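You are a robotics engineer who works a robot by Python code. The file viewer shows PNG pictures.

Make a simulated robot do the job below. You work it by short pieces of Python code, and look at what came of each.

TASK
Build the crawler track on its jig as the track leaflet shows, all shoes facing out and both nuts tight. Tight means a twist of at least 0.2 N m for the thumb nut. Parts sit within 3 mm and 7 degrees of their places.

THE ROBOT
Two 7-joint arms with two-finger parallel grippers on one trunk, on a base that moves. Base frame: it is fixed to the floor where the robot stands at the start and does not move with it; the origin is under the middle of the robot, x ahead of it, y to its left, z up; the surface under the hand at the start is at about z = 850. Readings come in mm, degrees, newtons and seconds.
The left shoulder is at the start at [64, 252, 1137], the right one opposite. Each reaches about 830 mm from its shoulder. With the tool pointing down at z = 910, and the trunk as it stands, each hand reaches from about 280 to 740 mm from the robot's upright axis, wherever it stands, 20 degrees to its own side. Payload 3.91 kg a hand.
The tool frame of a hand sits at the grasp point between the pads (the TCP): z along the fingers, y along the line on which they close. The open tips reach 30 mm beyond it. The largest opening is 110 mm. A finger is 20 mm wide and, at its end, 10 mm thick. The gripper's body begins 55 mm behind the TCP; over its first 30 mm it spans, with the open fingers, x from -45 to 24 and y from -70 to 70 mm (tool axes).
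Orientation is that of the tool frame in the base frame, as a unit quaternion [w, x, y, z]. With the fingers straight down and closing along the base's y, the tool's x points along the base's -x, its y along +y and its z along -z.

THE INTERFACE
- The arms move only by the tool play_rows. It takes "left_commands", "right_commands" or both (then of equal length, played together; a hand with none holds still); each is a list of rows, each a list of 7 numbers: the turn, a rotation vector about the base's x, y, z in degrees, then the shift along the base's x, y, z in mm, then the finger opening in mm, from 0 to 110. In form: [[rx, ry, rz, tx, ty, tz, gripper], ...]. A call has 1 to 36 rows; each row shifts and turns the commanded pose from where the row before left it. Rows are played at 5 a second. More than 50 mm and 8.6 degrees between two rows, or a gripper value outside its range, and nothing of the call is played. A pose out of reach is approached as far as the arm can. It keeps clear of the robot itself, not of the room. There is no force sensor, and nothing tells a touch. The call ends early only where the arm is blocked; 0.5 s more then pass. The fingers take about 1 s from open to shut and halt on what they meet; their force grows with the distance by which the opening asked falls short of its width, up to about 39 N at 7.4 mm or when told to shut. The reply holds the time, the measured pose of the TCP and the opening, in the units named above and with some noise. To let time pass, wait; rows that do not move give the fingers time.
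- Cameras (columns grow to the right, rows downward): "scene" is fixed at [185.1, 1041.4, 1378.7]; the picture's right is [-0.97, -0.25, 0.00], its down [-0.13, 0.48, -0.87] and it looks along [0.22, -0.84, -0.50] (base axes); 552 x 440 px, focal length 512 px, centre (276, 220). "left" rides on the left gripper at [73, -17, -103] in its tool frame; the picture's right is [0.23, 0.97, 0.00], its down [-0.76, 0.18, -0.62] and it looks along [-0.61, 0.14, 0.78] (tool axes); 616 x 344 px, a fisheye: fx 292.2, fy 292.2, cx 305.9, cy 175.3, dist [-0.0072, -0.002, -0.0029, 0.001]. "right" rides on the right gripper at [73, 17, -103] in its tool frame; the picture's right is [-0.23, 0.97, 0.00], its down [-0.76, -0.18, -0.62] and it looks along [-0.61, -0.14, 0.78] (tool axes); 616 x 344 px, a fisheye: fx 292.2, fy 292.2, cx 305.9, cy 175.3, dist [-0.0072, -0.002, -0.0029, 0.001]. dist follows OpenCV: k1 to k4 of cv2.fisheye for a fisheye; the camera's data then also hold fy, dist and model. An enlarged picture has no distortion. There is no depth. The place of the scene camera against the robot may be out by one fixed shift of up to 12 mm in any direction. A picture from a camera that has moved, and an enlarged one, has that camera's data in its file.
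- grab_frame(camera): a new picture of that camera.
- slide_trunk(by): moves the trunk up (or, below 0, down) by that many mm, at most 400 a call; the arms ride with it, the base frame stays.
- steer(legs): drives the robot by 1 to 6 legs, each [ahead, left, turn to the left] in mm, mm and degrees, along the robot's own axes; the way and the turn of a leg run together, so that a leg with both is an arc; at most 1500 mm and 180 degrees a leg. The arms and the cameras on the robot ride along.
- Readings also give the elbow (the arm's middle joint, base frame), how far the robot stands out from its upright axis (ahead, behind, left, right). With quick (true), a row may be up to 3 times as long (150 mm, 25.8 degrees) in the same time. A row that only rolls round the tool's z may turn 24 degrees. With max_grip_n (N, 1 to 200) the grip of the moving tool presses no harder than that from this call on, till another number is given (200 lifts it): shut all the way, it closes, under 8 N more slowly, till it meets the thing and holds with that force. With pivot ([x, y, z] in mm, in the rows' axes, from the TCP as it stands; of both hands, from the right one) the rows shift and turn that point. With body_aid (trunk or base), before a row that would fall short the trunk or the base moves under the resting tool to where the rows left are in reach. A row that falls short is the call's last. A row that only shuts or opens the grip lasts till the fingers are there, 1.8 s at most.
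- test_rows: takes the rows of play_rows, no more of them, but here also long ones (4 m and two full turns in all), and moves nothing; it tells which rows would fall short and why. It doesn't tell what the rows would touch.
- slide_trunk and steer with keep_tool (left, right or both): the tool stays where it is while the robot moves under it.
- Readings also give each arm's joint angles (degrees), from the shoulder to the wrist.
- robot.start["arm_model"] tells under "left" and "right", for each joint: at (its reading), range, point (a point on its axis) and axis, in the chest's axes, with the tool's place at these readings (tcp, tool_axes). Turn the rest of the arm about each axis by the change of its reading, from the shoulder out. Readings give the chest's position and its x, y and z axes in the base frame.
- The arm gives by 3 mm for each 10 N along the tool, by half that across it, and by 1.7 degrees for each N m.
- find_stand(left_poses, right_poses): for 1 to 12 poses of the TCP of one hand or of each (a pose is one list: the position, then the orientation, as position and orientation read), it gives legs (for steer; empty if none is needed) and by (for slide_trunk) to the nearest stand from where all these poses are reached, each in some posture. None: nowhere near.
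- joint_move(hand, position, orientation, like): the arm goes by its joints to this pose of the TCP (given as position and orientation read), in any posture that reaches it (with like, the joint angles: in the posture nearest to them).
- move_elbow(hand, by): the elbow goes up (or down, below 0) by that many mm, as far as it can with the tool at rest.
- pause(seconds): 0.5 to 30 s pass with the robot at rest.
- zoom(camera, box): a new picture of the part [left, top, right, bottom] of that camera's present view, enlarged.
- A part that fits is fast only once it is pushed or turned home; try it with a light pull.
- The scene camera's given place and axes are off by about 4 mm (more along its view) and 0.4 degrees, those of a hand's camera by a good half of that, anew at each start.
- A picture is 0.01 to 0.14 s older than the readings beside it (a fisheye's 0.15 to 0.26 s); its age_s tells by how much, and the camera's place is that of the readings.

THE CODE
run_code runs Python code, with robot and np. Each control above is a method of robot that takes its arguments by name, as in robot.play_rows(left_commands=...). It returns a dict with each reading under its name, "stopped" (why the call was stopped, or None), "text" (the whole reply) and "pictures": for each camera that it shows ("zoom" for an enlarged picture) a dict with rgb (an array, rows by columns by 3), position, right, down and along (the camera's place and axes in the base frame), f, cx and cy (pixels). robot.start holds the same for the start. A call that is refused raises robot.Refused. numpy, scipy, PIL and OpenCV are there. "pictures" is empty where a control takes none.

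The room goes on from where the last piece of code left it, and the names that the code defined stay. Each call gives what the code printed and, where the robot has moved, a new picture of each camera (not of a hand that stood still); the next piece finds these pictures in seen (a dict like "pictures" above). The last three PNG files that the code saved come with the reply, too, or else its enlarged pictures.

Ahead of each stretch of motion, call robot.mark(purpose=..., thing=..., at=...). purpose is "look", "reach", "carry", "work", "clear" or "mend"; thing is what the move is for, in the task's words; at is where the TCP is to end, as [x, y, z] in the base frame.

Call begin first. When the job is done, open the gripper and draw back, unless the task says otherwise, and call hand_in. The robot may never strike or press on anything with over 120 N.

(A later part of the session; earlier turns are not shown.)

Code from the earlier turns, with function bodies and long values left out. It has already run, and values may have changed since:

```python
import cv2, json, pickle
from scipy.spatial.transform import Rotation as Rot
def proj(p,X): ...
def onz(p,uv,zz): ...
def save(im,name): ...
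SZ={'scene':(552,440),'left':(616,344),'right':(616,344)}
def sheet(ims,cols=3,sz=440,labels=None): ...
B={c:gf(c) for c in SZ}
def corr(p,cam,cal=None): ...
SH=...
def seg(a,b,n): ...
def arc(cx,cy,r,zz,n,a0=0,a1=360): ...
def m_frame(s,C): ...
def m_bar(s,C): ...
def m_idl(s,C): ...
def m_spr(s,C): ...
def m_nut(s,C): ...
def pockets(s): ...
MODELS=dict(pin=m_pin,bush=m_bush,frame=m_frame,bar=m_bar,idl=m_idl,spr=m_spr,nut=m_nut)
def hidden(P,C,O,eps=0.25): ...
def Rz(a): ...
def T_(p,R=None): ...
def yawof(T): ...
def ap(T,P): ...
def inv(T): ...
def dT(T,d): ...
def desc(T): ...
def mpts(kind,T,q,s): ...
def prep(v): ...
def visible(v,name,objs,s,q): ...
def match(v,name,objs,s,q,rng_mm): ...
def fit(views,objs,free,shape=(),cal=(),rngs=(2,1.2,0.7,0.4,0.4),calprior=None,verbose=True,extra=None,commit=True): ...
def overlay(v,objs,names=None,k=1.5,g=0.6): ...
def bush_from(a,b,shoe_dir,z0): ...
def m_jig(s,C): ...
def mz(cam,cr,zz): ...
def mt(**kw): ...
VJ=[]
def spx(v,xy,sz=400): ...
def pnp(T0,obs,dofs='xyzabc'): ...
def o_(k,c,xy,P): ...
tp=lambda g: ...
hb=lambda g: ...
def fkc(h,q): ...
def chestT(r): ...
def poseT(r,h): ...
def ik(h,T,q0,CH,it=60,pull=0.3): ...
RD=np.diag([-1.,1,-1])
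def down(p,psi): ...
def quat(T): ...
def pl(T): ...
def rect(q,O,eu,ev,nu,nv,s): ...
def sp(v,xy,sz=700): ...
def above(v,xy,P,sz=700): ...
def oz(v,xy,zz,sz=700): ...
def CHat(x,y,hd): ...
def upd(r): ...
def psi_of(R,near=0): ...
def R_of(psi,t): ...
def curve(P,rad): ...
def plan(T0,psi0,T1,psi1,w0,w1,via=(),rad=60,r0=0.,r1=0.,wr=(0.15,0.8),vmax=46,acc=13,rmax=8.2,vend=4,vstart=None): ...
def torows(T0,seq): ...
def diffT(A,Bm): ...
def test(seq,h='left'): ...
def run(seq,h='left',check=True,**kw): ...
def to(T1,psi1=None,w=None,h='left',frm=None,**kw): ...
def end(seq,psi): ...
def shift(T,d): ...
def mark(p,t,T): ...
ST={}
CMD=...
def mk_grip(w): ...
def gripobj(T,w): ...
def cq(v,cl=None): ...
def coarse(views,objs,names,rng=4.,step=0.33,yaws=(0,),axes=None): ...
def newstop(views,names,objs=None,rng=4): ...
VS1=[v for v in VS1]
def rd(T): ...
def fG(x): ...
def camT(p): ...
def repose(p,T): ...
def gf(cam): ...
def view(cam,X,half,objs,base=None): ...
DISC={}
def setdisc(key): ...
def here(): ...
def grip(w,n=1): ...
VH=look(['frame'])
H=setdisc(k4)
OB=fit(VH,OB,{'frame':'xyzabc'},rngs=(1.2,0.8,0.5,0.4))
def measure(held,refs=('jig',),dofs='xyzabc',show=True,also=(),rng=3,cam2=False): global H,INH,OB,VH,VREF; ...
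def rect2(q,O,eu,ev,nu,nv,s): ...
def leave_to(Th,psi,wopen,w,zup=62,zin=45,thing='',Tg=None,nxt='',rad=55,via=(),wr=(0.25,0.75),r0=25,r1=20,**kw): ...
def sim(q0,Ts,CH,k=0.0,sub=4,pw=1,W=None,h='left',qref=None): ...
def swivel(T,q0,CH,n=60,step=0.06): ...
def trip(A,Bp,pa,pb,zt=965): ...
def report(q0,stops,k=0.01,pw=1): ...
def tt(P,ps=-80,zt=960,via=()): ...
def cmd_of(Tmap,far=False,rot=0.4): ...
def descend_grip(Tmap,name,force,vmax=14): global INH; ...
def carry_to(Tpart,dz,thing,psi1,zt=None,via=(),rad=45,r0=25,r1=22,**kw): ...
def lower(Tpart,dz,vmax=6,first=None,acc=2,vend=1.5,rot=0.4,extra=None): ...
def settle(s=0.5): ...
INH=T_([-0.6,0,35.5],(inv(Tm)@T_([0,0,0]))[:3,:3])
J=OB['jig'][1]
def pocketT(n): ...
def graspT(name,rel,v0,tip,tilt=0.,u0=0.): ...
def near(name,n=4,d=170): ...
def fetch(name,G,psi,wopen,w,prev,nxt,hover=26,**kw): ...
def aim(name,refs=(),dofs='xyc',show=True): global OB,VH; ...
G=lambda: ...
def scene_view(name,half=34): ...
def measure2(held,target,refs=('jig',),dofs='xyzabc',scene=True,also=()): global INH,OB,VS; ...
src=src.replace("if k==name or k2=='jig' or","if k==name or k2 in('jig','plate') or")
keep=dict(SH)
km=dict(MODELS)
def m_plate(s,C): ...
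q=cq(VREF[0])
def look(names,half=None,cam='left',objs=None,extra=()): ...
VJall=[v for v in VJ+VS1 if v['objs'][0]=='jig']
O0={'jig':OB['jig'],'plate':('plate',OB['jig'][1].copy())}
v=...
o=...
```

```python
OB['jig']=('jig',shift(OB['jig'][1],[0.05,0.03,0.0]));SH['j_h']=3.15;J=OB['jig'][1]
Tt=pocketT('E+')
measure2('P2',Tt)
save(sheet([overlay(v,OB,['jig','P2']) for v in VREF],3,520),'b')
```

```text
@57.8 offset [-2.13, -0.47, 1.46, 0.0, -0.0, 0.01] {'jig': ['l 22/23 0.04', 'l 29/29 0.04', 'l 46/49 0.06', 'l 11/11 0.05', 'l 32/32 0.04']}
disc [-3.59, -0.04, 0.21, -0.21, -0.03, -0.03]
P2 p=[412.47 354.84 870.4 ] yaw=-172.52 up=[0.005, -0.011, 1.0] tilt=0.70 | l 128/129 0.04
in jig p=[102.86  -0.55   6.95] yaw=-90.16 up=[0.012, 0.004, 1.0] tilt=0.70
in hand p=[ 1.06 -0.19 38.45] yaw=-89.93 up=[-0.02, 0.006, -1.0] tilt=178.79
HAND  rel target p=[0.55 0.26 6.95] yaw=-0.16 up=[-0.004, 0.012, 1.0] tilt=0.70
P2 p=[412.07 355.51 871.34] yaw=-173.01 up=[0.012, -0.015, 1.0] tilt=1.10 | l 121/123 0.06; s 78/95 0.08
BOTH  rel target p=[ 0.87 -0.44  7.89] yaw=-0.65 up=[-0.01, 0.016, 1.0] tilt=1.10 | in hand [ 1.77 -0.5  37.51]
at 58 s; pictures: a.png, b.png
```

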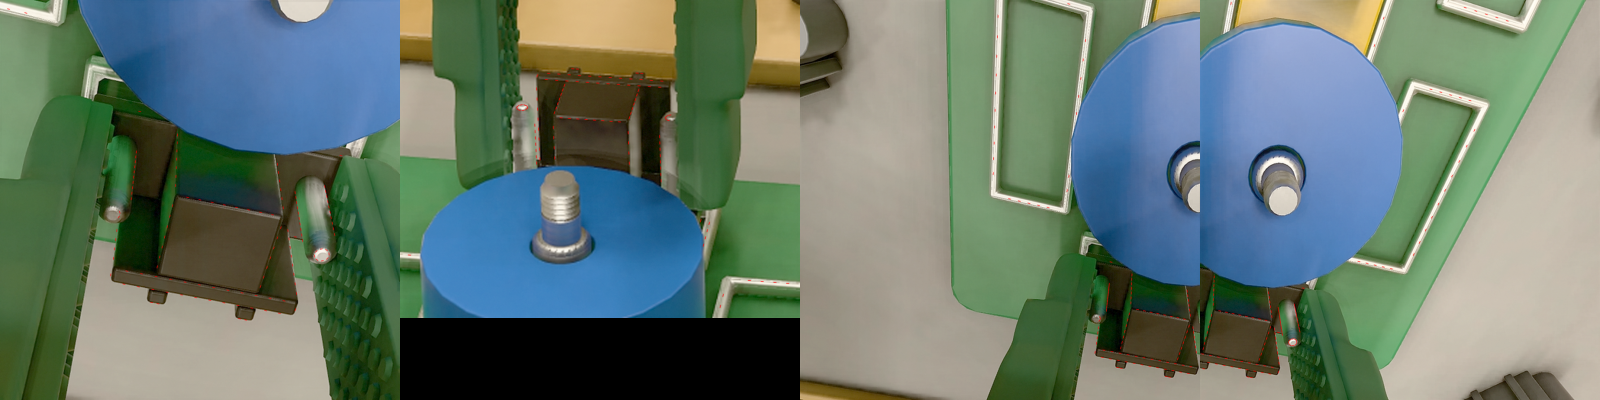

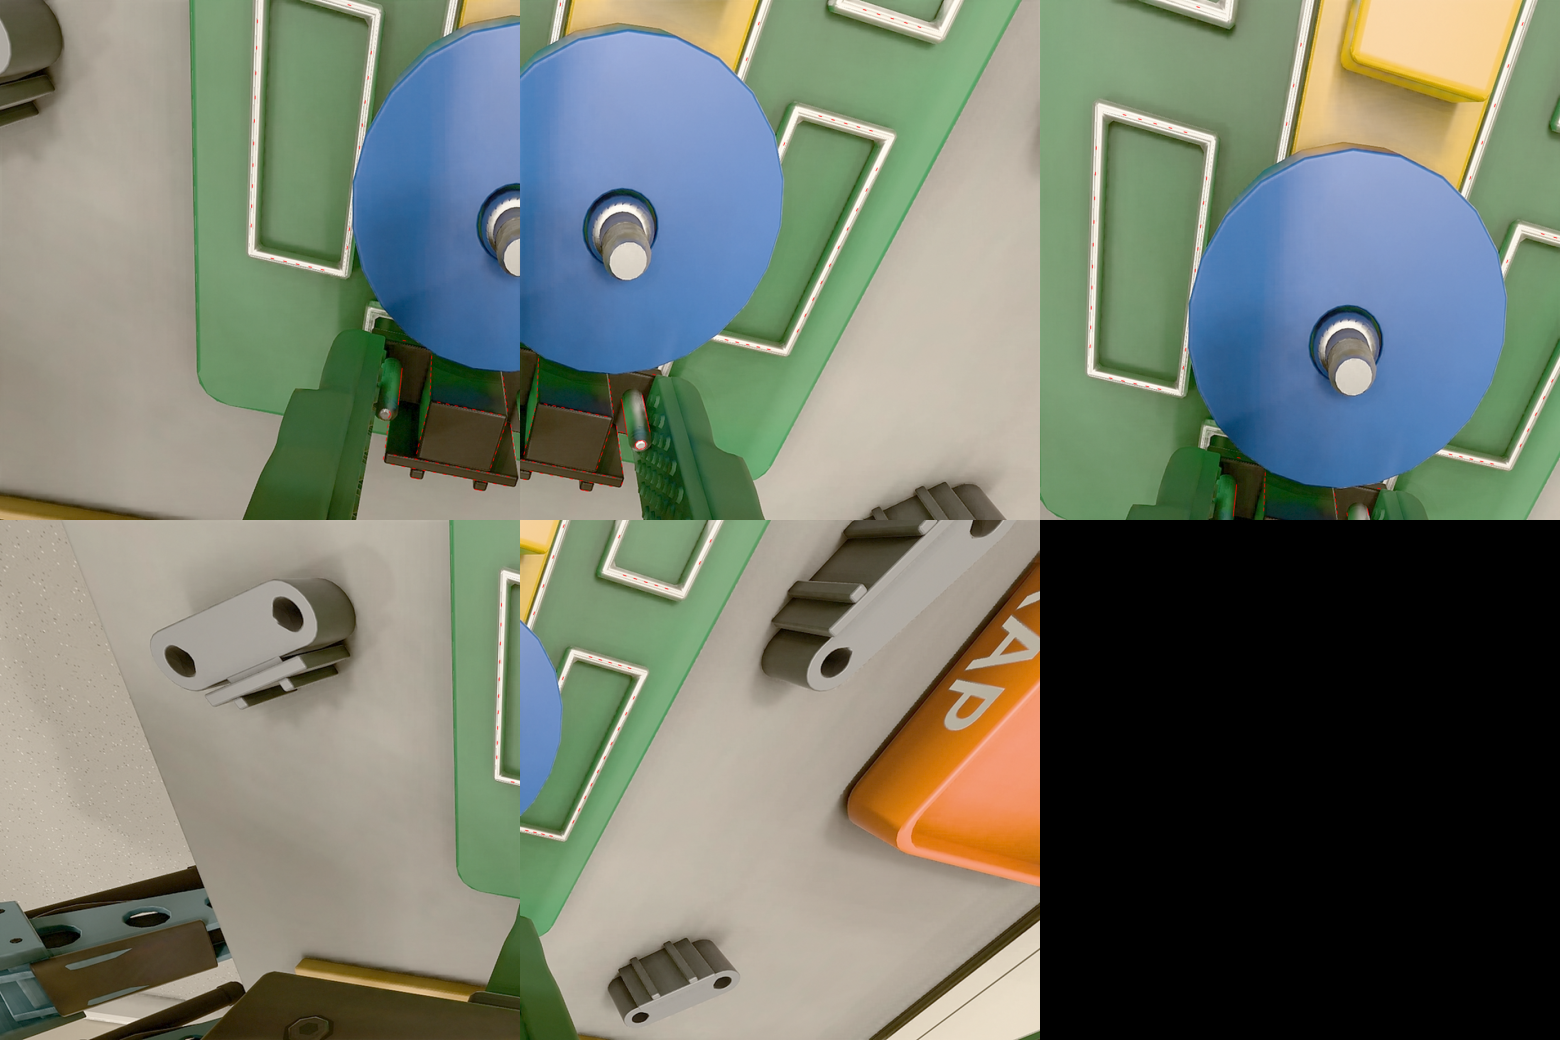

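```python
R0=inv(graspT('P2',90,1.5,8))@OB['P2'][1]
o=dict(OB);o['P2']=('pin',H@T_(INH[:3,3],R0[:3,:3]))
sh0=dict(SH)
o=fit(VH+VS,o,{'P2':'xyzc'},rngs=(0.7,0.5,0.35),commit=False);print(desc(inv(Tt)@o['P2'][1]))
o1=fit(VH,o,{'P2':'xyzc'},rngs=(0.7,0.5,0.35),commit=False);print(desc(inv(Tt)@o1['P2'][1]))
o2=fit(VS,o,{'P2':'xyc'},rngs=(0.7,0.5,0.35),commit=False);print(desc(inv(Tt)@o2['P2'][1]))
save(np.hstack([overlay(VH[0],o,k=1.4)[:860],cv2.resize(overlay(VS[0],o,k=2),(1079,860))]),'a')
```

```text
P2 p=[412.36 355.07 871.42] yaw=-172.85 up=[-0.003, 0.008, 1.0] tilt=0.51 | l 119/120 0.08; s 81/95 0.11
p=[0.64 0.02 7.96] yaw=-0.49 up=[0.002, -0.009, 1.0] tilt=0.51
P2 p=[412.66 354.46 870.4 ] yaw=-172.40 up=[-0.003, 0.008, 1.0] tilt=0.51 | l 125/131 0.05
p=[0.42 0.67 6.95] yaw=-0.04 up=[0.002, -0.009, 1.0] tilt=0.51
P2 p=[412.4  354.73 871.42] yaw=-172.89 up=[-0.003, 0.008, 1.0] tilt=0.51 | s 87/94 0.07
p=[0.64 0.37 7.96] yaw=-0.53 up=[0.002, -0.009, 1.0] tilt=0.51
at 58 s; pictures: a.png
```

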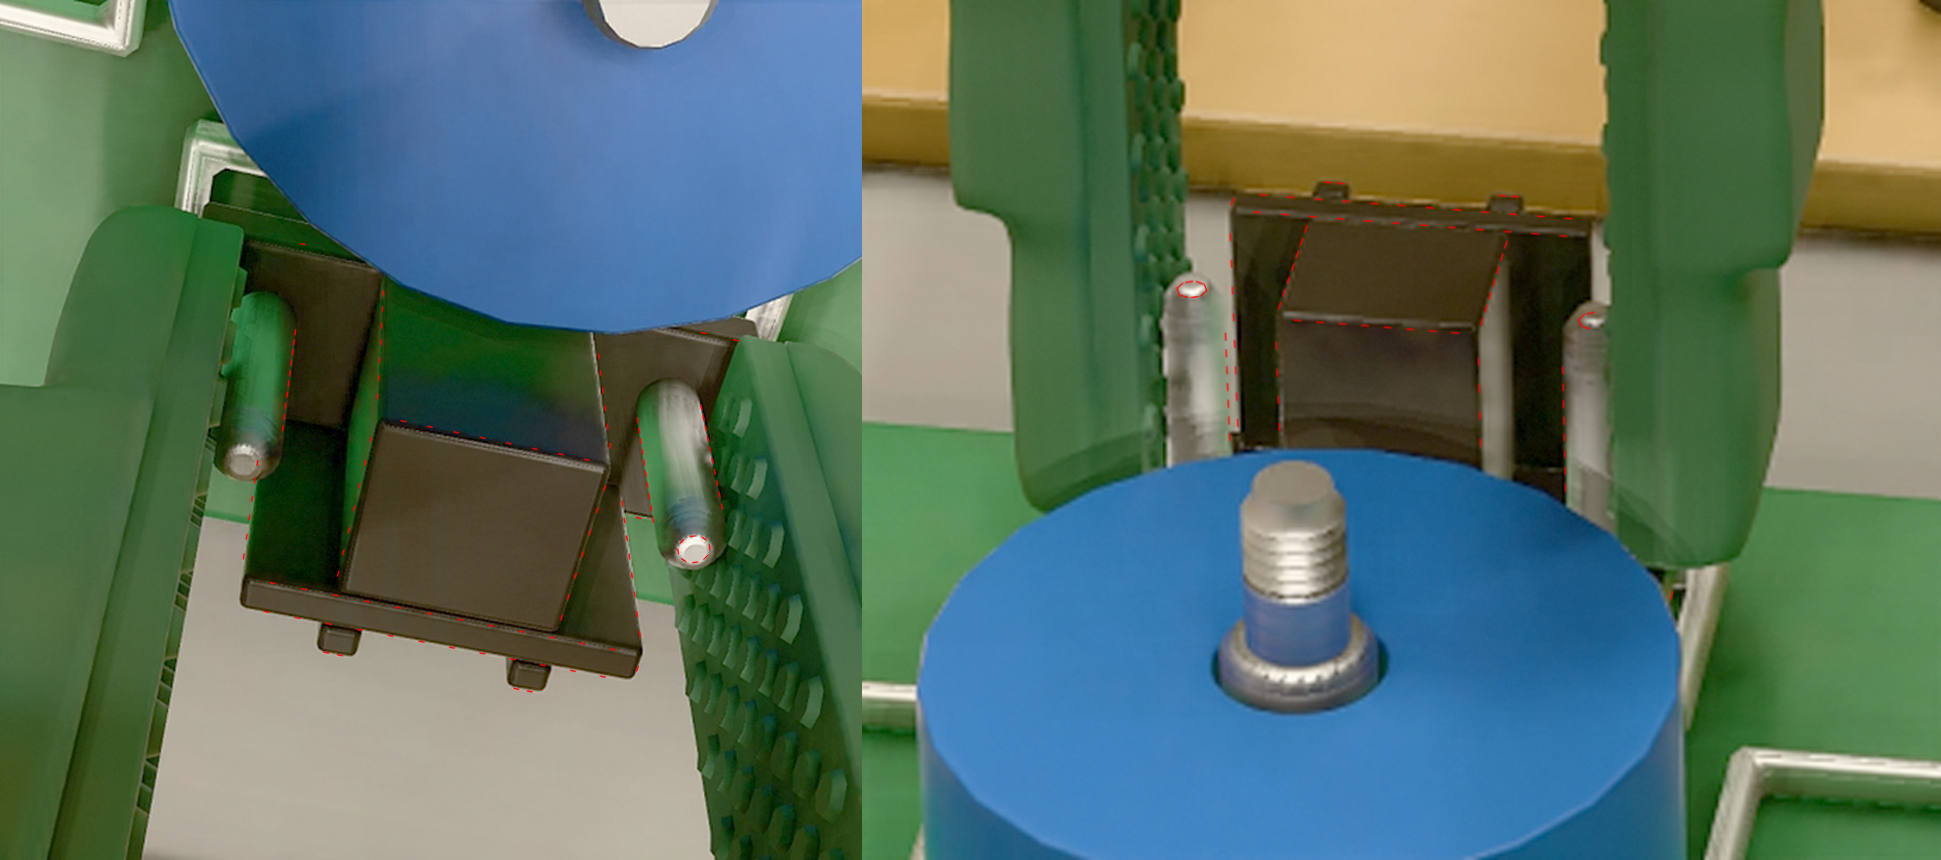

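```python
OB['P2']=('pin',Tt@T_([0.6,0.15,7.8],Rz(-0.3)@(inv(Tt)@o['P2'][1])[:3,:3]@Rz(0.49)));INH=inv(H)@OB['P2'][1]
r=lower(Tt,-0.4,vmax=2.5,acc=1,first=3,rot=0.5);settle()
measure2('P2',Tt,dofs='xyzc')
```

```text
t=59.0 n=4 meas-cmd [-1.66, -0.39, 0.06, -0.03, 0.07, 0.33] w 36.0 psi -82 q [92, 89, -72, 108, 87, -83, -62]
@59.5 offset [-1.5, 0.52, 0.18, 0.0, -0.0, -0.01] {'jig': ['l 20/23 0.06', 'l 30/30 0.06', 'l 44/46 0.07', 'l 13/13 0.04', 'l 32/32 0.04']}
disc [-3.26, 0.13, 0.24, -0.02, -0.09, 0.31]
P2 p=[413.52 355.14 862.64] yaw=-172.01 up=[-0.001, -0.001, 1.0] tilt=0.11 | l 121/123 0.05
in jig p=[102.71   0.53  -0.81] yaw=-89.65 up=[0.001, -0.001, 1.0] tilt=0.11
in hand p=[ 0.89 -0.1  38.04] yaw=-89.82 up=[0.0, 0.0, -1.0] tilt=179.99
HAND  rel target p=[-0.53  0.11 -0.81] yaw=0.35 up=[0.001, 0.001, 1.0] tilt=0.11
P2 p=[413.38 355.45 863.19] yaw=-172.33 up=[-0.001, -0.001, 1.0] tilt=0.11 | l 118/122 0.05; s 67/78 0.08
BOTH  rel target p=[-0.42 -0.22 -0.27] yaw=0.03 up=[0.001, 0.001, 1.0] tilt=0.11 | in hand [ 1.22 -0.2  37.5 ]
at 59 s; pictures: scene, left, a.png
```

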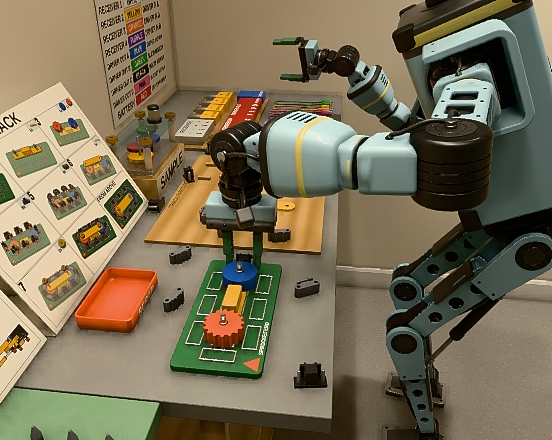

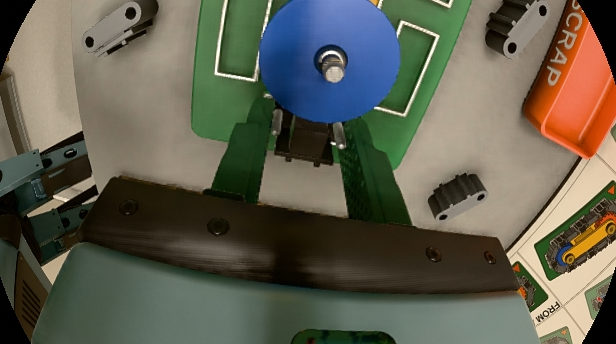

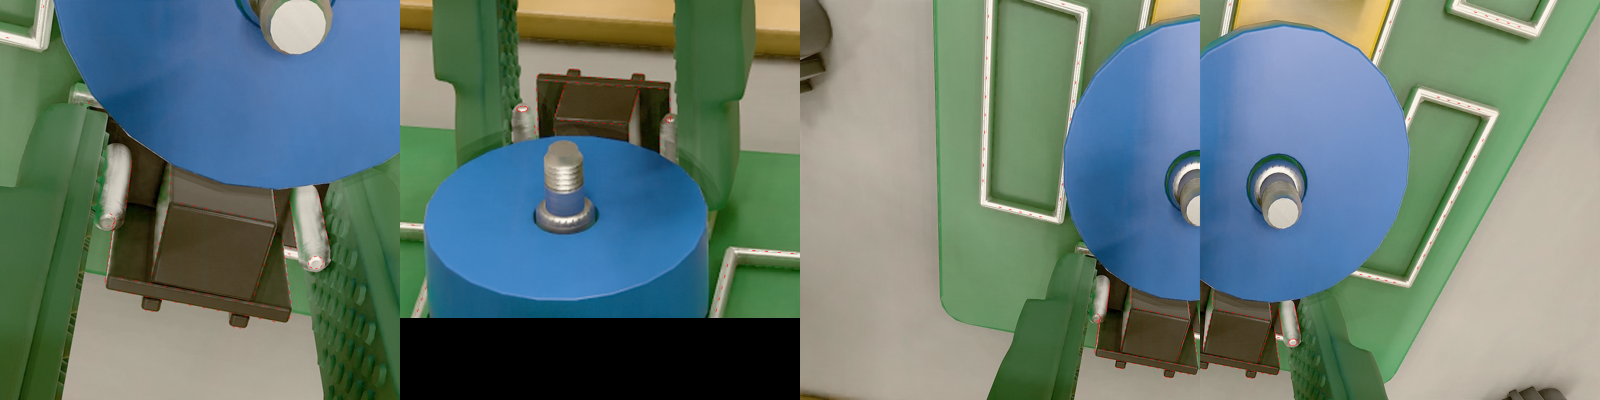

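```python
src5=r'''
TB=T_([0,0,0],Rz(7.64))
def tb(x,y): return ap(inv(TB),[x,y,0])[:2]
def sdf(P,O):
    D=np.full(len(P),1e9)
    for o in O:
        if o[0]=='b':
            lo=np.array(o[1],float);hi=np.array(o[2],float);q=np.abs(P-(lo+hi)/2)-(hi-lo)/2
        else:
            _,cx,cy,r,z0,z1=o;q=np.stack([np.hypot(P[:,0]-cx,P[:,1]-cy)-r,np.abs(P[:,2]-(z0+z1)/2)-(z1-z0)/2],1)
        D=np.minimum(D,np.linalg.norm(np.maximum(q,0),axis=1)+np.minimum(q.max(1),0))
    return D
FIX={'table':(TB,[('b',[296,-830,810],[900,575,851.3])]),'board':(TB,[('b',[330,-183,851],[674,217,859.1])]),
 'tester':(TB,[('b',[545,-640,851],[800,-250,861.5]),('b',[563,-560,861],[636.5,-317,885.5]),('b',[671.5,-425,861],[750,-277,886])]),
 'sample':(TB,[('b',[699,-192,851],[860,31,898]),('b',[706,-186,898],[850,25,911]),('b',[710,-187,958],[850,12,968]),('c',724.5,-2,13,900,981),('c',724.5,-175,13,900,981),('c',753,-149,18,950,1005)]),
 'scrap':(TB,[('b',[597,345,851],[690,468,877])]),
 'leaflet':(TB@T_([704,0,851.3],Rot.from_euler('y',-57,degrees=True).as_matrix()),[('b',[0,57,-6],[330,900,1])])}
def surf(lo,hi,st=4):
    ax=[np.linspace(lo[i],hi[i],max(2,int(np.ceil((hi[i]-lo[i])/st))+1)) for i in range(3)]
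    P=np.stack(np.meshgrid(*ax,indexing='ij'),-1).reshape(-1,3)
    return P[((np.abs(P-np.array(lo))<1e-6)|(np.abs(P-np.array(hi))<1e-6)).any(1)]
_BODY=np.vstack([surf([-45,-70,-85],[24,70,-55],10),surf([-48,-66,-125],[26,66,-85],12),surf([55,-38,-128],[96,4,-85],10),surf([-42,-42,-190],[42,42,-125],14)])
def handpts(w):
    P=[]
    for g in (-1,1):
        a,b=sorted((g*w/2,g*(w/2+10)));P.append(surf([-10,a,3],[10,b,30],3.4))
        a,b=sorted((g*w/2,g*(w/2+15)));P.append(surf([-11,a,-55],[11,b,3],7))
    return np.vstack(P+[_BODY])
def solids(kind):
    if kind=='jig':
        O=[('b',[-131,-65,-12],[131,65,-0.2])]
        return O
    if kind=='spr': return [('c',0,0,SH['s_r'],0,SH['w_h'])]
    O=MODELS[kind](SH,np.array([100.,50,300]))[1]
    return O
def partpts(kind):
    P=[]
    for o in solids(kind):
        if o[0]=='b': P.append(surf(o[1],o[2],5))
        else:
            for zz in np.linspace(o[4],o[5],3): P.append(arc(o[1],o[2],o[3],zz,max(8,int(o[3]*1.5)))[0])
    return np.vstack(P)
def clear(seq,held=None,skip=(),T0=None,w0=None,sub=3,far=True,lim=6):
    """least clearance of the hand (and what it holds) to each thing along the rows, in the map"""
    d=DISC['avg'] if far else DISC['d'];T0=CMD['left'] if T0 is None else T0;w0=ST['w'] if w0 is None else w0
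    obs={k:(OB[k][1],solids(OB[k][0])) for k in OB if k!=held and k not in skip};obs.update({k:v for k,v in FIX.items() if k not in skip})
    res={};hp=ap(INH,partpts(OB[held][0])) if held else None
    for i,(T,w) in enumerate(seq):
        dd=diffT(T,T0);w=w0 if held else w
        for j in range(1,sub+1):
            Tm=dT(dT(T0,dd*j/sub),d);groups=[('hand',ap(Tm,handpts(w0+(w-w0)*j/sub)))]
            if held: groups.append(('part',ap(Tm,hp)))
            for k,(To,O) in obs.items():
                if k not in FIX and np.linalg.norm(To[:3,3]-Tm[:3,3])>260: continue
                Ti=inv(To)
                for gname,P in groups:
                    m=sdf(ap(Ti,P),O).min()
                    if m<res.get((gname,k),(1e9,))[0]: res[gname,k]=(round(float(m),1),i+1)
        T0=T;w0=w
    out={'%s-%s'%k:v for k,v in sorted(res.items(),key=lambda kv:kv[1]) if v[0]<lim}
    print('clearance (mm,row of %d):'%len(seq),out);return res
def leave_to(Th,psi,wopen,w,zup=58,zin=25,thing='',Tg=None,nxt='',rad=50,via=(),wr=(0.25,0.75),r0=28,r1=18,dry=False,**kw):
    c=CMD['left'][:3,3];zt=max(c[2]+zup,Th[2,3]+zin);up_=-CMD['left'][:3,2]
    seq=to(Th,psi,w,frm=(CMD['left'],CMD['psi_left'],wopen),via=[c+up_*(zt-c[2])/up_[2],*via,Th[:3,3]-Th[:3,2]*(zt-Th[2,3])],rad=rad,r0=r0,r1=r1,wr=wr,**kw)
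    res=clear(seq,w0=wopen,sub=2);t=test(seq)
    if 'every row is in reach' not in t: raise RuntimeError(t)
    if min(v[0] for v in res.values())<0.8: raise RuntimeError('too close')
    if dry: return seq
    mark('clear',thing,shift(CMD['left'],[0,0,zup]));run(grip(wopen),check=False)
    mark('reach',nxt,Tg if Tg is not None else Th)
    return run(seq,check=False)
def carry_to(Tpart,dz,thing,psi1,held,zt=None,via=(),rad=(35,20),r0=22,r1=24,dry=False,**kw):
    Tp=Tpart@inv(INH);Th=cmd_of(shift(Tp,[0,0,dz]),far=True);c=CMD['left'][:3,3];psi1=psi_of(Th[:3,:3],psi1)[0]
    zt=zt or max(Th[2,3]+47,c[2]+50)
    kw.setdefault('acc',11);kw.setdefault('vend',3);rad=[rad[0]]+[110]*len(via)+[rad[1]]
    seq=to(Th,psi1,via=[[c[0],c[1],zt],*via,[Th[0,3],Th[1,3],zt]],rad=rad,r0=r0,r1=r1,**kw)
    res=clear(seq[1:],held,T0=seq[0][0],sub=2);t=test(seq)
    if 'every row is in reach' not in t: raise RuntimeError(t)
    if min(v[0] for v in res.values())<1.5: raise RuntimeError('too close')
    if dry: return seq
    mark('carry',thing,Tp);r=run(seq,check=False);DISC['d']=DISC['avg'].copy();return r
'''
exec(src5)
qsv=corr(B['scene'],'scene');print('board corners',[tb(*mz('left',cr,859.1)[:2]).round(0) for cr in ((451,172),(1103,85))],tb(*mz('scene',(535,663),859.1)[:2]),'scrap',[tb(*mz('left',cr,877)[:2]).round(0) for cr in ((62,178),(262,147),(283,290))],'tester',tb(*mz('left',(1172,253),851.3)[:2]))
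OB['P2']=('pin',Tt@T_([-0.35,-0.1,-0.2]))
DISC['avg']=np.array([-3.3,-0.1,0.,0,0,0])
G=lambda:graspT('P1',90,1.5,8)
fetch('P1',G,-73,47,50,'pin link','pin link')
aim('P1',('jig',))
```

```text
board corners [array([666., 215.]), array([ 665., -212.])] [326.57 216.1 ] scrap [array([683., 463.]), array([685., 336.]), array([595., 335.])] tester [ 553.64 -252.41]
clearance (mm,row of 10): {'hand-P2': (5.0, 1)}
t=60.0 n=1 meas-cmd [-0.66, -0.89, -0.44, -0.02, -0.09, 0.33] w 47.0 psi -82 q [92, 88, -72, 108, 87, -83, -62]
t=62.4 n=10 meas-cmd [-1.5, -0.39, -1.5, -0.16, -0.02, 0.06] w 49.9 psi -73 q [97, 112, -84, 88, 98, -77, -97]
@62.4 offset [-2.18, 0.74, 3.11, 0.0, -0.0, 0.0] {'P1': ['l 197/211 0.08'], 'jig': ['l 24/30 0.09']}
disc [-3.69, 0.36, 1.61, -0.16, -0.03, 0.06]
P1 p=[253.28 566.2  851.3 ] yaw=-162.77 up=[0.0, 0.0, 1.0] tilt=0.00 | l 204/211 0.08
moved by [ 0.02 -0.02  0.    0.    0.    0.04]
at 62 s; pictures: scene, left, a.png
```

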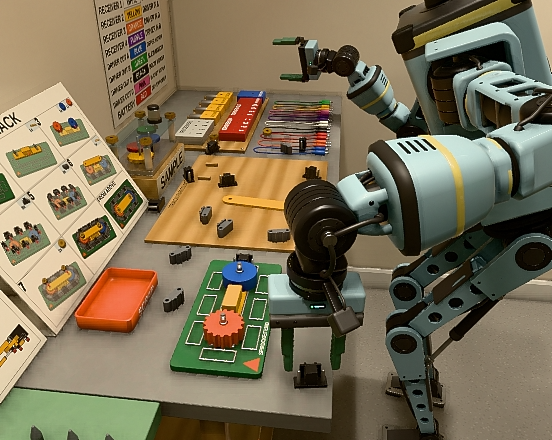

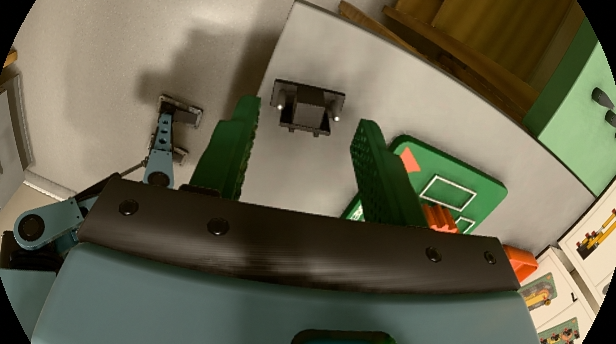

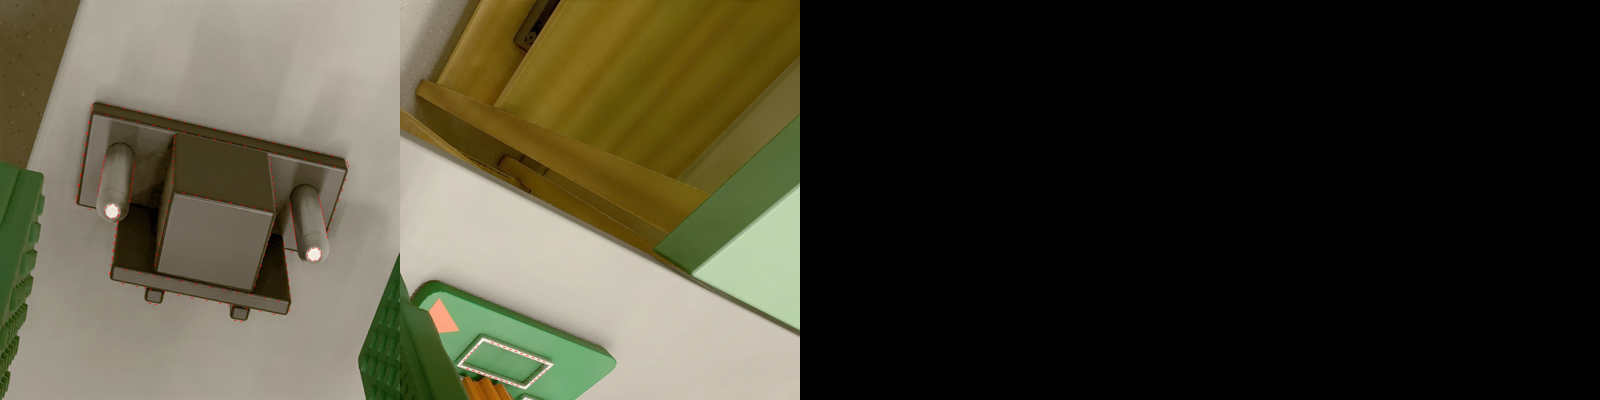

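```python
FIX['board']=(TB,[('b',[326,-212,851],[666,216,859.1])]);FIX['scrap']=(TB,[('b',[594,334,851],[686,464,877])])
def blend(): DISC['d']=DISC['d']*np.array([.7,.7,.4,1,1,1])+DISC['avg']*np.array([.3,.3,.6,0,0,0])
def inhand(name,dofs='xyzabc'):
    """pose of the held part in the tool, from the hand camera alone"""
    global INH,VH
    o={name:(OB[name][0],ST['left']@INH)};VH=look([name],objs=o)
    o=coarse(VH,o,[name],2,0.25);o=fit(VH,o,{name:dofs},rngs=(0.8,0.5,0.4,0.3),verbose=False)
    new=inv(ST['left'])@o[name][1];print('in hand',desc(new),'| change',diffT(new,INH).round(2),fit.info);INH=new
    return o
blend();r=descend_grip(G(),'P1',16)
o=inhand('P1','xyzc')
Tt=pocketT('F-')
r=carry_to(Tt@T_([0,0.8,0]),6.5,'pin link',8,'P1',acc=9);settle()
measure2('P1',Tt,dofs='xyzabc')
```

```text
t=64.4 n=5 meas-cmd [-0.49, -0.05, -2.76, -0.32, 0.03, 0.04] w 35.9 psi -73 q [96, 110, -88, 87, 99, -72, -97]
in hand p=[ 0.9  -0.04 36.75] yaw=-90.03 up=[0.0, -0.0, -1.0] tilt=180.00 | change [-0.6  -0.04 -1.25 -0.   -0.   -0.03] {'P1': ['l 151/154 0.05']}
clearance (mm,row of 14): {'part-spr': (3.8, 14), 'hand-spr': (5.9, 14)}
t=67.8 n=15 meas-cmd [-0.62, 0.3, -2.6, -0.11, -0.12, -0.04] w 35.9 psi 8 q [92, 84, -69, 70, 89, -86, -6]
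@68.3 offset [-1.32, -0.15, 2.43, -0.02, -0.0, 0.03] {'jig': ['l 33/40 0.05', 'l 19/29 0.12', 'l 42/60 0.13', 'l 52/60 0.09', 'l 17/27 0.08']}
disc [-2.25, 0.15, 0.13, -0.01, -0.12, -0.0]
P1 p=[430.18 524.78 869.02] yaw=-85.52 up=[0.038, 0.045, 0.998] tilt=3.40 | l 110/143 0.11
in jig p=[-63.21  39.59   5.57] yaw=-3.16 up=[-0.04, 0.044, 0.998] tilt=3.40
in hand p=[ 1.91 -0.91 37.8 ] yaw=-86.89 up=[-0.046, 0.039, -0.998] tilt=176.53
HAND  rel target p=[0.79 0.94 5.57] yaw=-3.16 up=[-0.04, 0.044, 0.998] tilt=3.40
P1 p=[430.44 525.36 869.96] yaw=-87.39 up=[0.011, 0.013, 1.0] tilt=1.00 | l 109/146 0.09; s 37/55 0.08
BOTH  rel target p=[0.25 1.27 6.51] yaw=-5.03 up=[-0.012, 0.013, 1.0] tilt=1.00 | in hand [ 1.58 -0.38 36.86]
at 68 s; pictures: scene, left, a.png
```

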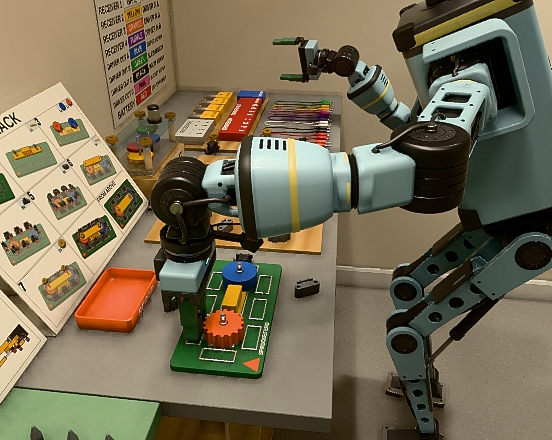

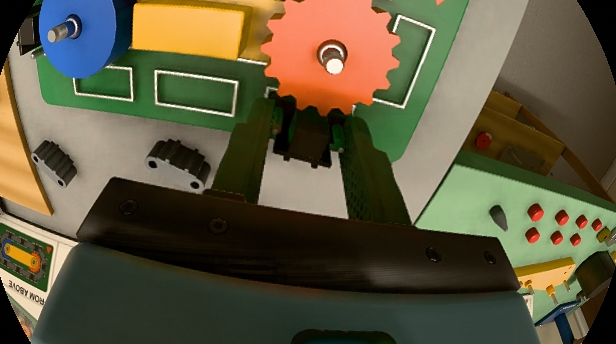

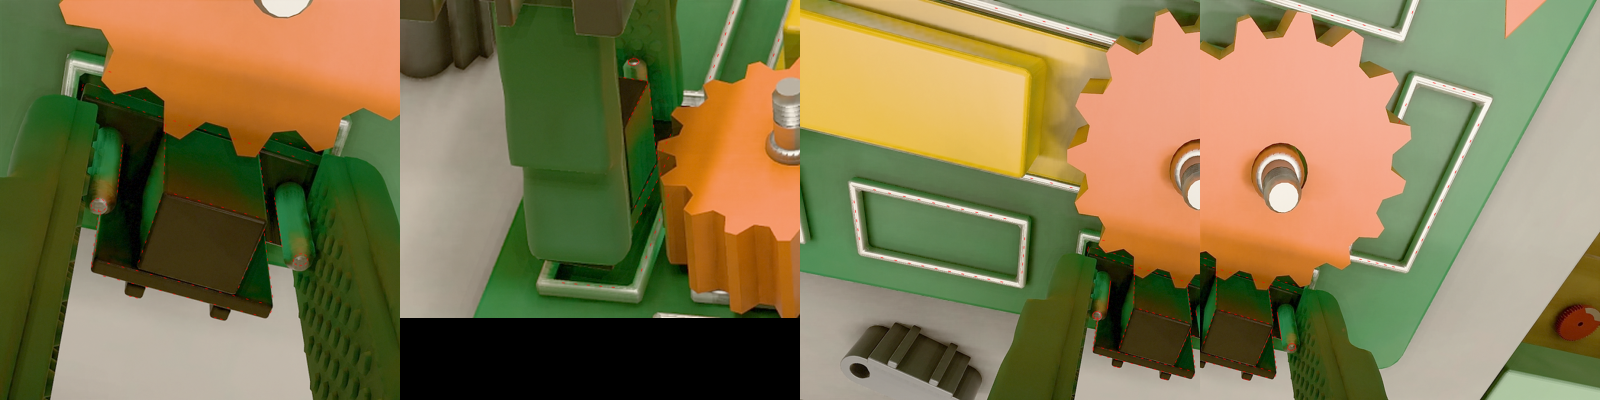

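```python
INH0=o['P1'][1]; Rg=(Rz(90)@RD).T
def refit(name,Rg,yaws=np.arange(-10,10.1,1.0),dofs='xyzc',scene=True,target=None):
    global OB,INH,VH,VS
    key=VREF[0]['stop'];OB[name]=(OB[name][0],H@T_(INH[:3,3],Rg));VH=look([name])
    for v in VH: v['stop']=key
    OB=coarse(VH,OB,[name],1.5,0.25,yaws=yaws);print('coarse',coarse.d,coarse.yaw)
    OB=fit(VH,OB,{name:dofs},rngs=(0.7,0.5,0.35,0.3))
    if target is not None: print('HAND rel target',desc(inv(target)@OB[name][1]))
    VS=[scene_view(name)]
    if scene:
        OB=fit(VH+VS,OB,{name:dofs},rngs=(0.7,0.5,0.35))
        if target is not None: print('BOTH rel target',desc(inv(target)@OB[name][1]))
    INH=inv(H)@OB[name][1];print('in hand',desc(INH))
refit('P1',Rg,target=Tt)
save(np.hstack([overlay(VH[0],OB,k=1.4,g=0.45)[:860],cv2.resize(overlay(VS[0],OB,k=2),(1079,860))]),'a')
```

```text
coarse [0.5  0.25 0.  ] -5.0
P1 p=[431.08 525.73 869.48] yaw=-87.46 up=[-0.002, 0.0, 1.0] tilt=0.12 | l 138/149 0.05
HAND rel target p=[-0.03  1.95  6.03] yaw=-5.10 up=[-0.0, -0.002, 1.0] tilt=0.12
P1 p=[430.8  525.63 869.97] yaw=-87.52 up=[-0.002, 0.0, 1.0] tilt=0.12 | l 139/149 0.07; s 36/45 0.10
BOTH rel target p=[0.03 1.66 6.52] yaw=-5.16 up=[-0.0, -0.002, 1.0] tilt=0.12
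in hand p=[ 1.19 -0.15 36.86] yaw=-84.88 up=[-0.0, 0.0, -1.0] tilt=180.00
at 68 s; pictures: a.png
```

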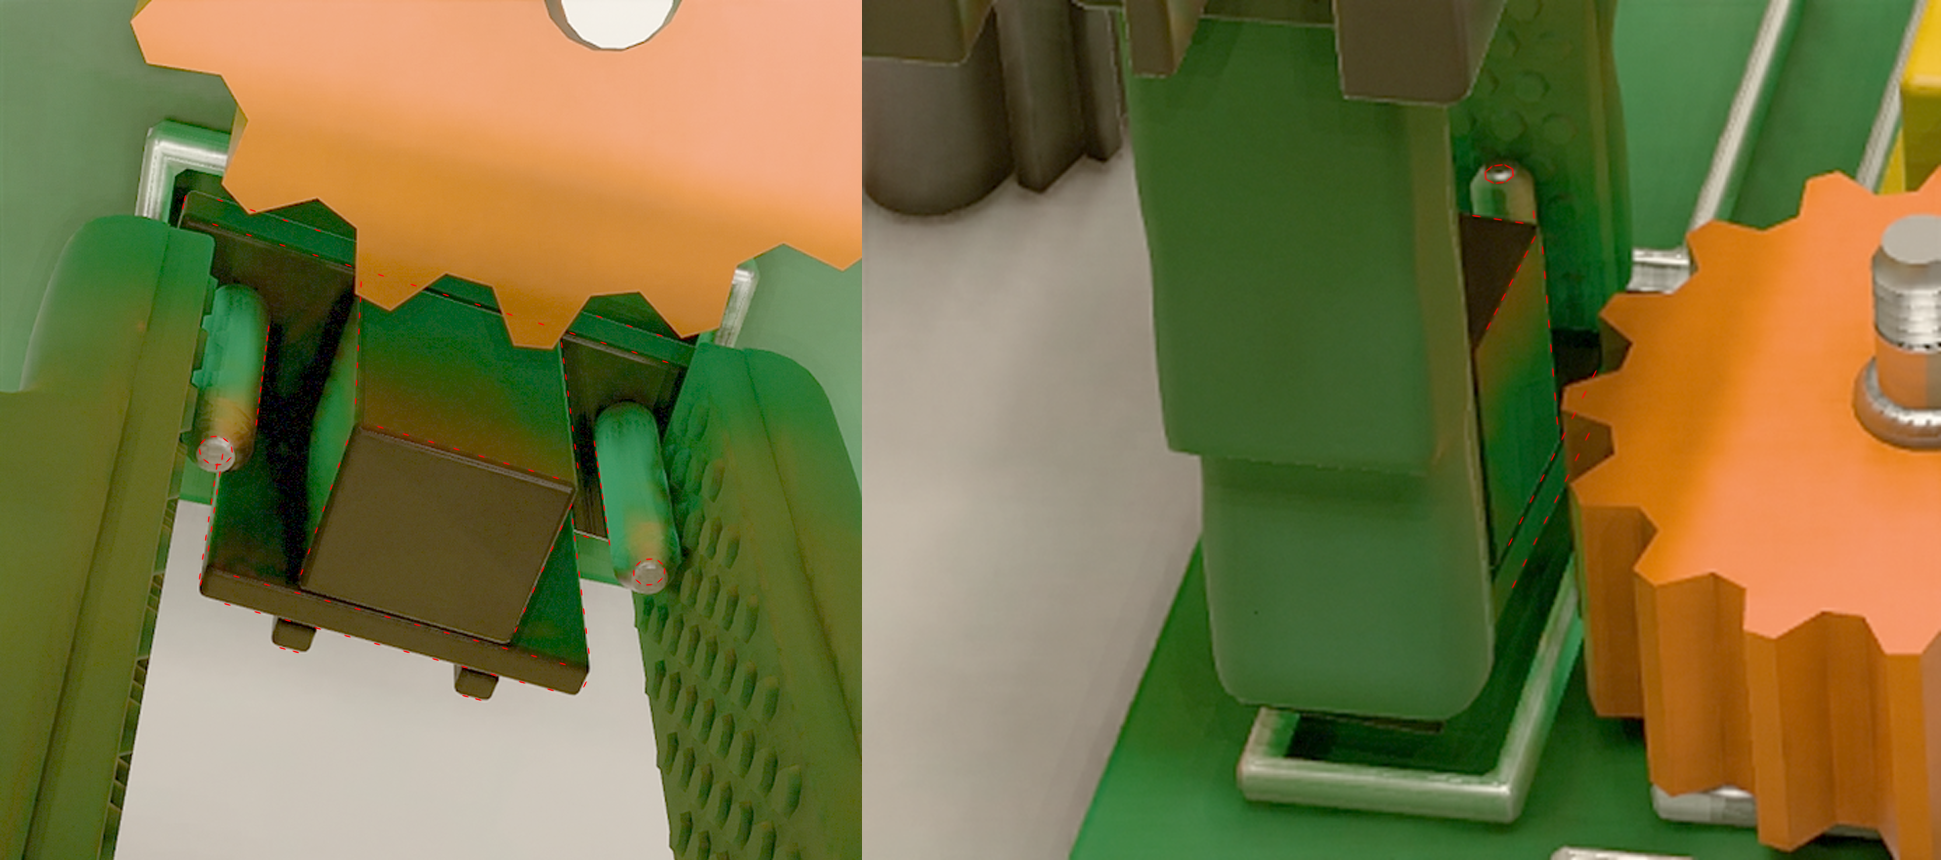

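```python
r=settle();print(r['t'],r['left_width'])
measure(None,refs=('jig',),show=False)
refit('P1',Rg,yaws=np.arange(-20,0.1,1.0),target=Tt)
```

```text
68.8 35.6
@68.8 offset [-1.41, -0.13, 2.6, -0.02, -0.0, 0.03] {'jig': ['l 36/40 0.05', 'l 24/29 0.06', 'l 51/61 0.10', 'l 53/60 0.08', 'l 19/26 0.04']}
disc [-2.33, 0.27, 0.4, -0.01, -0.12, -0.01]
coarse [0. 0. 0.] -5.0
P1 p=[430.97 525.88 869.83] yaw=-87.52 up=[-0.002, 0.0, 1.0] tilt=0.12 | l 140/149 0.05
HAND rel target p=[-0.2   1.87  6.38] yaw=-5.16 up=[-0.0, -0.002, 1.0] tilt=0.12
P1 p=[430.71 525.79 870.29] yaw=-87.55 up=[-0.002, 0.0, 1.0] tilt=0.12 | l 142/150 0.07; s 33/44 0.08
BOTH rel target p=[-0.14  1.6   6.84] yaw=-5.19 up=[-0.0, -0.002, 1.0] tilt=0.12
in hand p=[ 1.18 -0.12 36.81] yaw=-84.85 up=[-0.0, 0.0, -1.0] tilt=180.00
at 69 s; pictures: scene, 627_zoom.png, 629_zoom.png, 631_zoom.png
```

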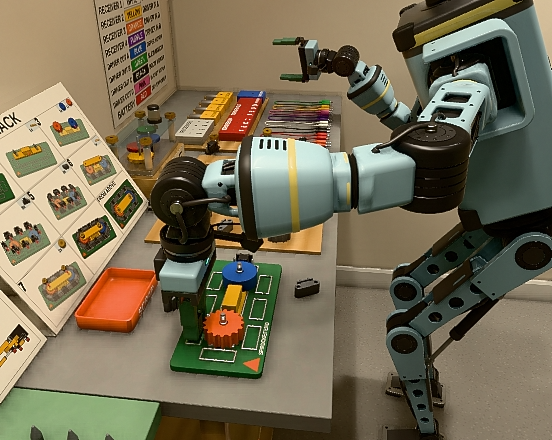

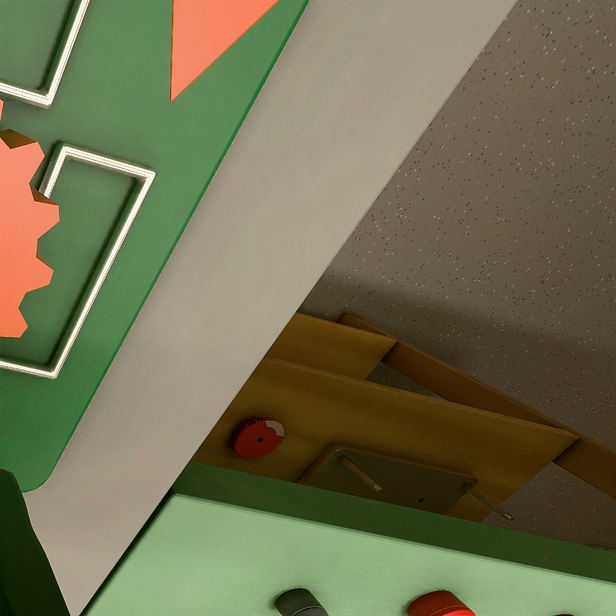

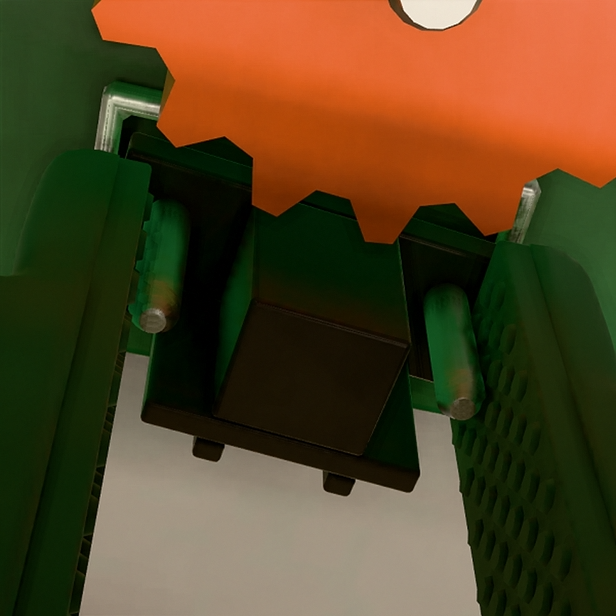

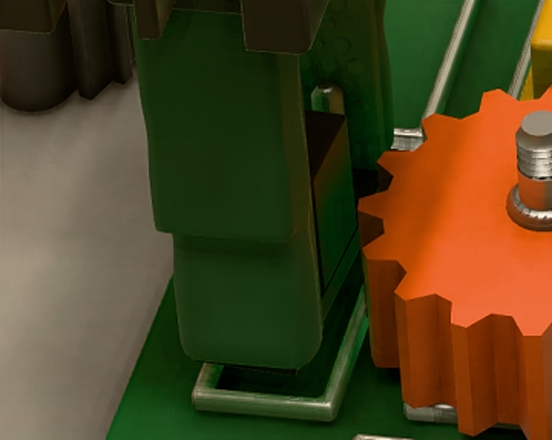

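```python
def check(names,dofs='xyc',rng=1.5,yaws=(0,),commit=True,cam_scene=False,pic=None):
    global OB
    key=VREF[0]['stop'];allv_=[]
    for k in names:
        vv=look([k])
        for v in vv: v['stop']=key
        if cam_scene: vv.append(scene_view(k))
        if not vv: print(k,'not in view');continue
        o=coarse(vv,OB,[k],rng,0.25,yaws=yaws);o=fit(vv,o,{k:dofs},rngs=(0.8,0.5,0.35),verbose=False)
        print(k,'in jig',desc(inv(OB['jig'][1])@o[k][1]),'| change',diffT(o[k][1],OB[k][1]).round(2),fit.info.get(k))
        if commit: OB[k]=o[k]
        allv_+=vv
    if pic and allv_: save(sheet([overlay(v,OB) for v in allv_[:8]],4,400),pic)
check(['spr'],yaws=np.arange(-11,11.1,1));check(['frame'])
r=lower(Tt,4.2,vmax=2.5,acc=1,first=2,rot=0.5);settle()
measure(None,refs=('jig',),show=False);refit('P1',Rg,yaws=np.arange(-8,-2,1.0),target=Tt)
save(sheet([overlay(v,OB,g=0.45) for v in VH+VS],2,600),'a')
```

```text
spr in jig p=[-64.59  -0.11   4.73] yaw=74.79 up=[0.005, -0.003, 1.0] tilt=0.32 | change [ 0.15  0.31  0.   -0.   -0.   -0.23] ['l 103/103 0.02']
frame in jig p=[-0.1   0.01  0.04] yaw=0.00 up=[0.001, -0.001, 1.0] tilt=0.06 | change [-0.09 -0.35  0.   -0.    0.   -0.15] ['l 61/71 0.09', 'l 75/104 0.16', 'l 48/96 0.24']
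t=69.7 n=2 meas-cmd [-2.4, -0.05, -0.76, -0.01, -0.06, 0.07] w 35.6 psi 13 q [91, 84, -69, 71, 89, -85, -1]
@70.2 offset [-0.6, -0.32, 1.08, -0.02, -0.0, 0.02] {'jig': ['l 37/40 0.04', 'l 34/35 0.05', 'l 56/62 0.12', 'l 50/53 0.04', 'l 27/28 0.05']}
disc [-2.7, -0.47, 0.41, -0.01, -0.18, 0.09]
coarse [0.25 0.   0.  ] -5.0
P1 p=[429.12 524.79 867.17] yaw=-82.31 up=[-0.002, 0.0, 1.0] tilt=0.12 | l 122/134 0.06
HAND rel target p=[ 0.64 -0.11  3.71] yaw=0.05 up=[-0.0, -0.002, 1.0] tilt=0.12
P1 p=[428.97 524.72 867.43] yaw=-82.38 up=[-0.002, 0.0, 1.0] tilt=0.12 | l 125/133 0.06; s 20/27 0.09
BOTH rel target p=[ 0.69 -0.27  3.97] yaw=-0.02 up=[-0.0, -0.002, 1.0] tilt=0.12
in hand p=[ 1.06 -0.12 37.05] yaw=-84.74 up=[-0.0, 0.0, -1.0] tilt=180.00
at 70 s; pictures: scene, left, a.png
```

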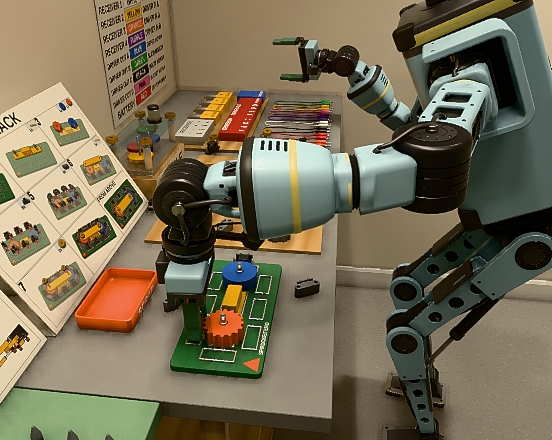

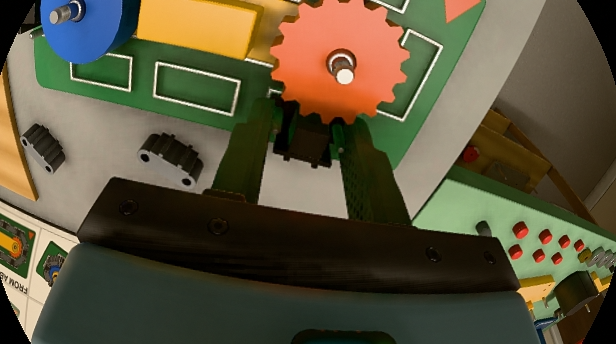

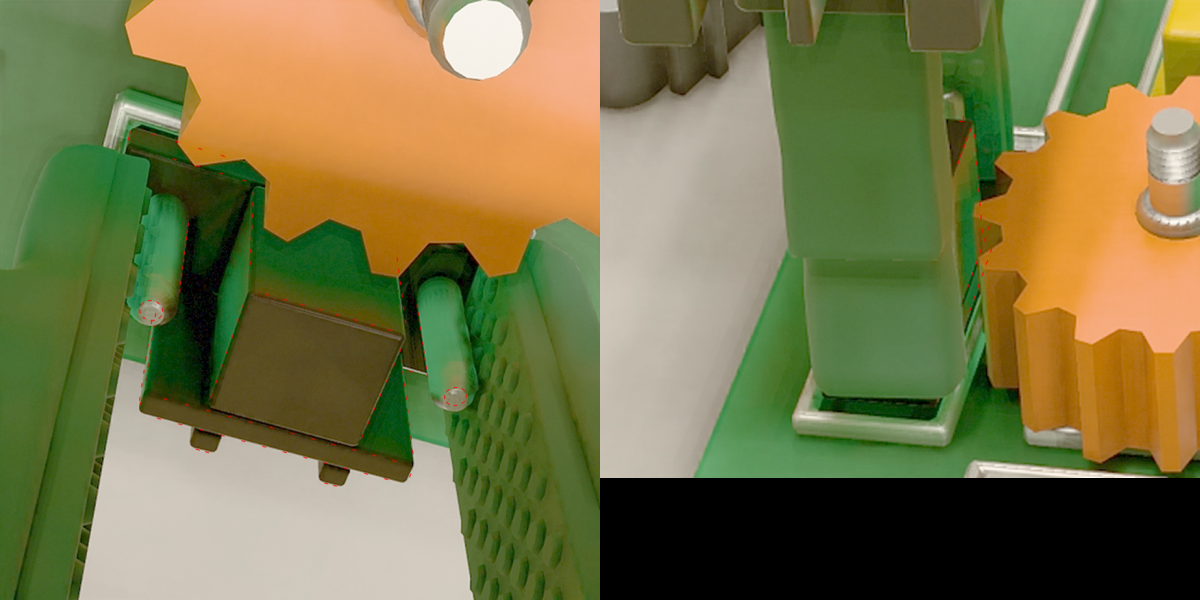

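```python
r=lower(Tt@T_([0.15,0,0]),-0.6,vmax=2,acc=1,first=1.2,rot=0.5);settle()
measure(None,refs=('jig',),show=False);refit('P1',Rg,yaws=np.arange(-8,-2,1.0),target=Tt)
save(sheet([overlay(v,OB,g=0.45) for v in VH+VS],2,600),'a')
```

```text
t=71.0 n=3 meas-cmd [-1.97, -0.71, -2.29, -0.11, -0.21, 0.25] w 35.7 psi 13 q [91, 84, -69, 71, 89, -84, -1]
@71.5 offset [-0.84, 0.68, 2.01, -0.01, -0.0, 0.01] {'jig': ['l 38/39 0.07', 'l 34/34 0.04', 'l 50/55 0.10', 'l 44/52 0.04', 'l 28/28 0.05']}
disc [-2.81, -0.03, -0.28, -0.12, -0.22, 0.25]
coarse [1.5  0.75 0.  ] -6.0
P1 p=[430.42 526.24 862.34] yaw=-82.32 up=[-0.002, 0.002, 1.0] tilt=0.17 | l 119/135 0.09
HAND rel target p=[-0.62  1.37 -1.11] yaw=0.04 up=[-0.002, -0.002, 1.0] tilt=0.17
P1 p=[429.79 525.9  863.17] yaw=-83.03 up=[-0.002, 0.002, 1.0] tilt=0.17 | l 111/133 0.07; s 13/23 0.18
BOTH rel target p=[-0.37  0.7  -0.28] yaw=-0.67 up=[-0.002, -0.002, 1.0] tilt=0.17
in hand p=[ 0.37 -0.03 36.04] yaw=-83.86 up=[-0.0, 0.0, -1.0] tilt=180.00
at 72 s; pictures: scene, left, a.png
```

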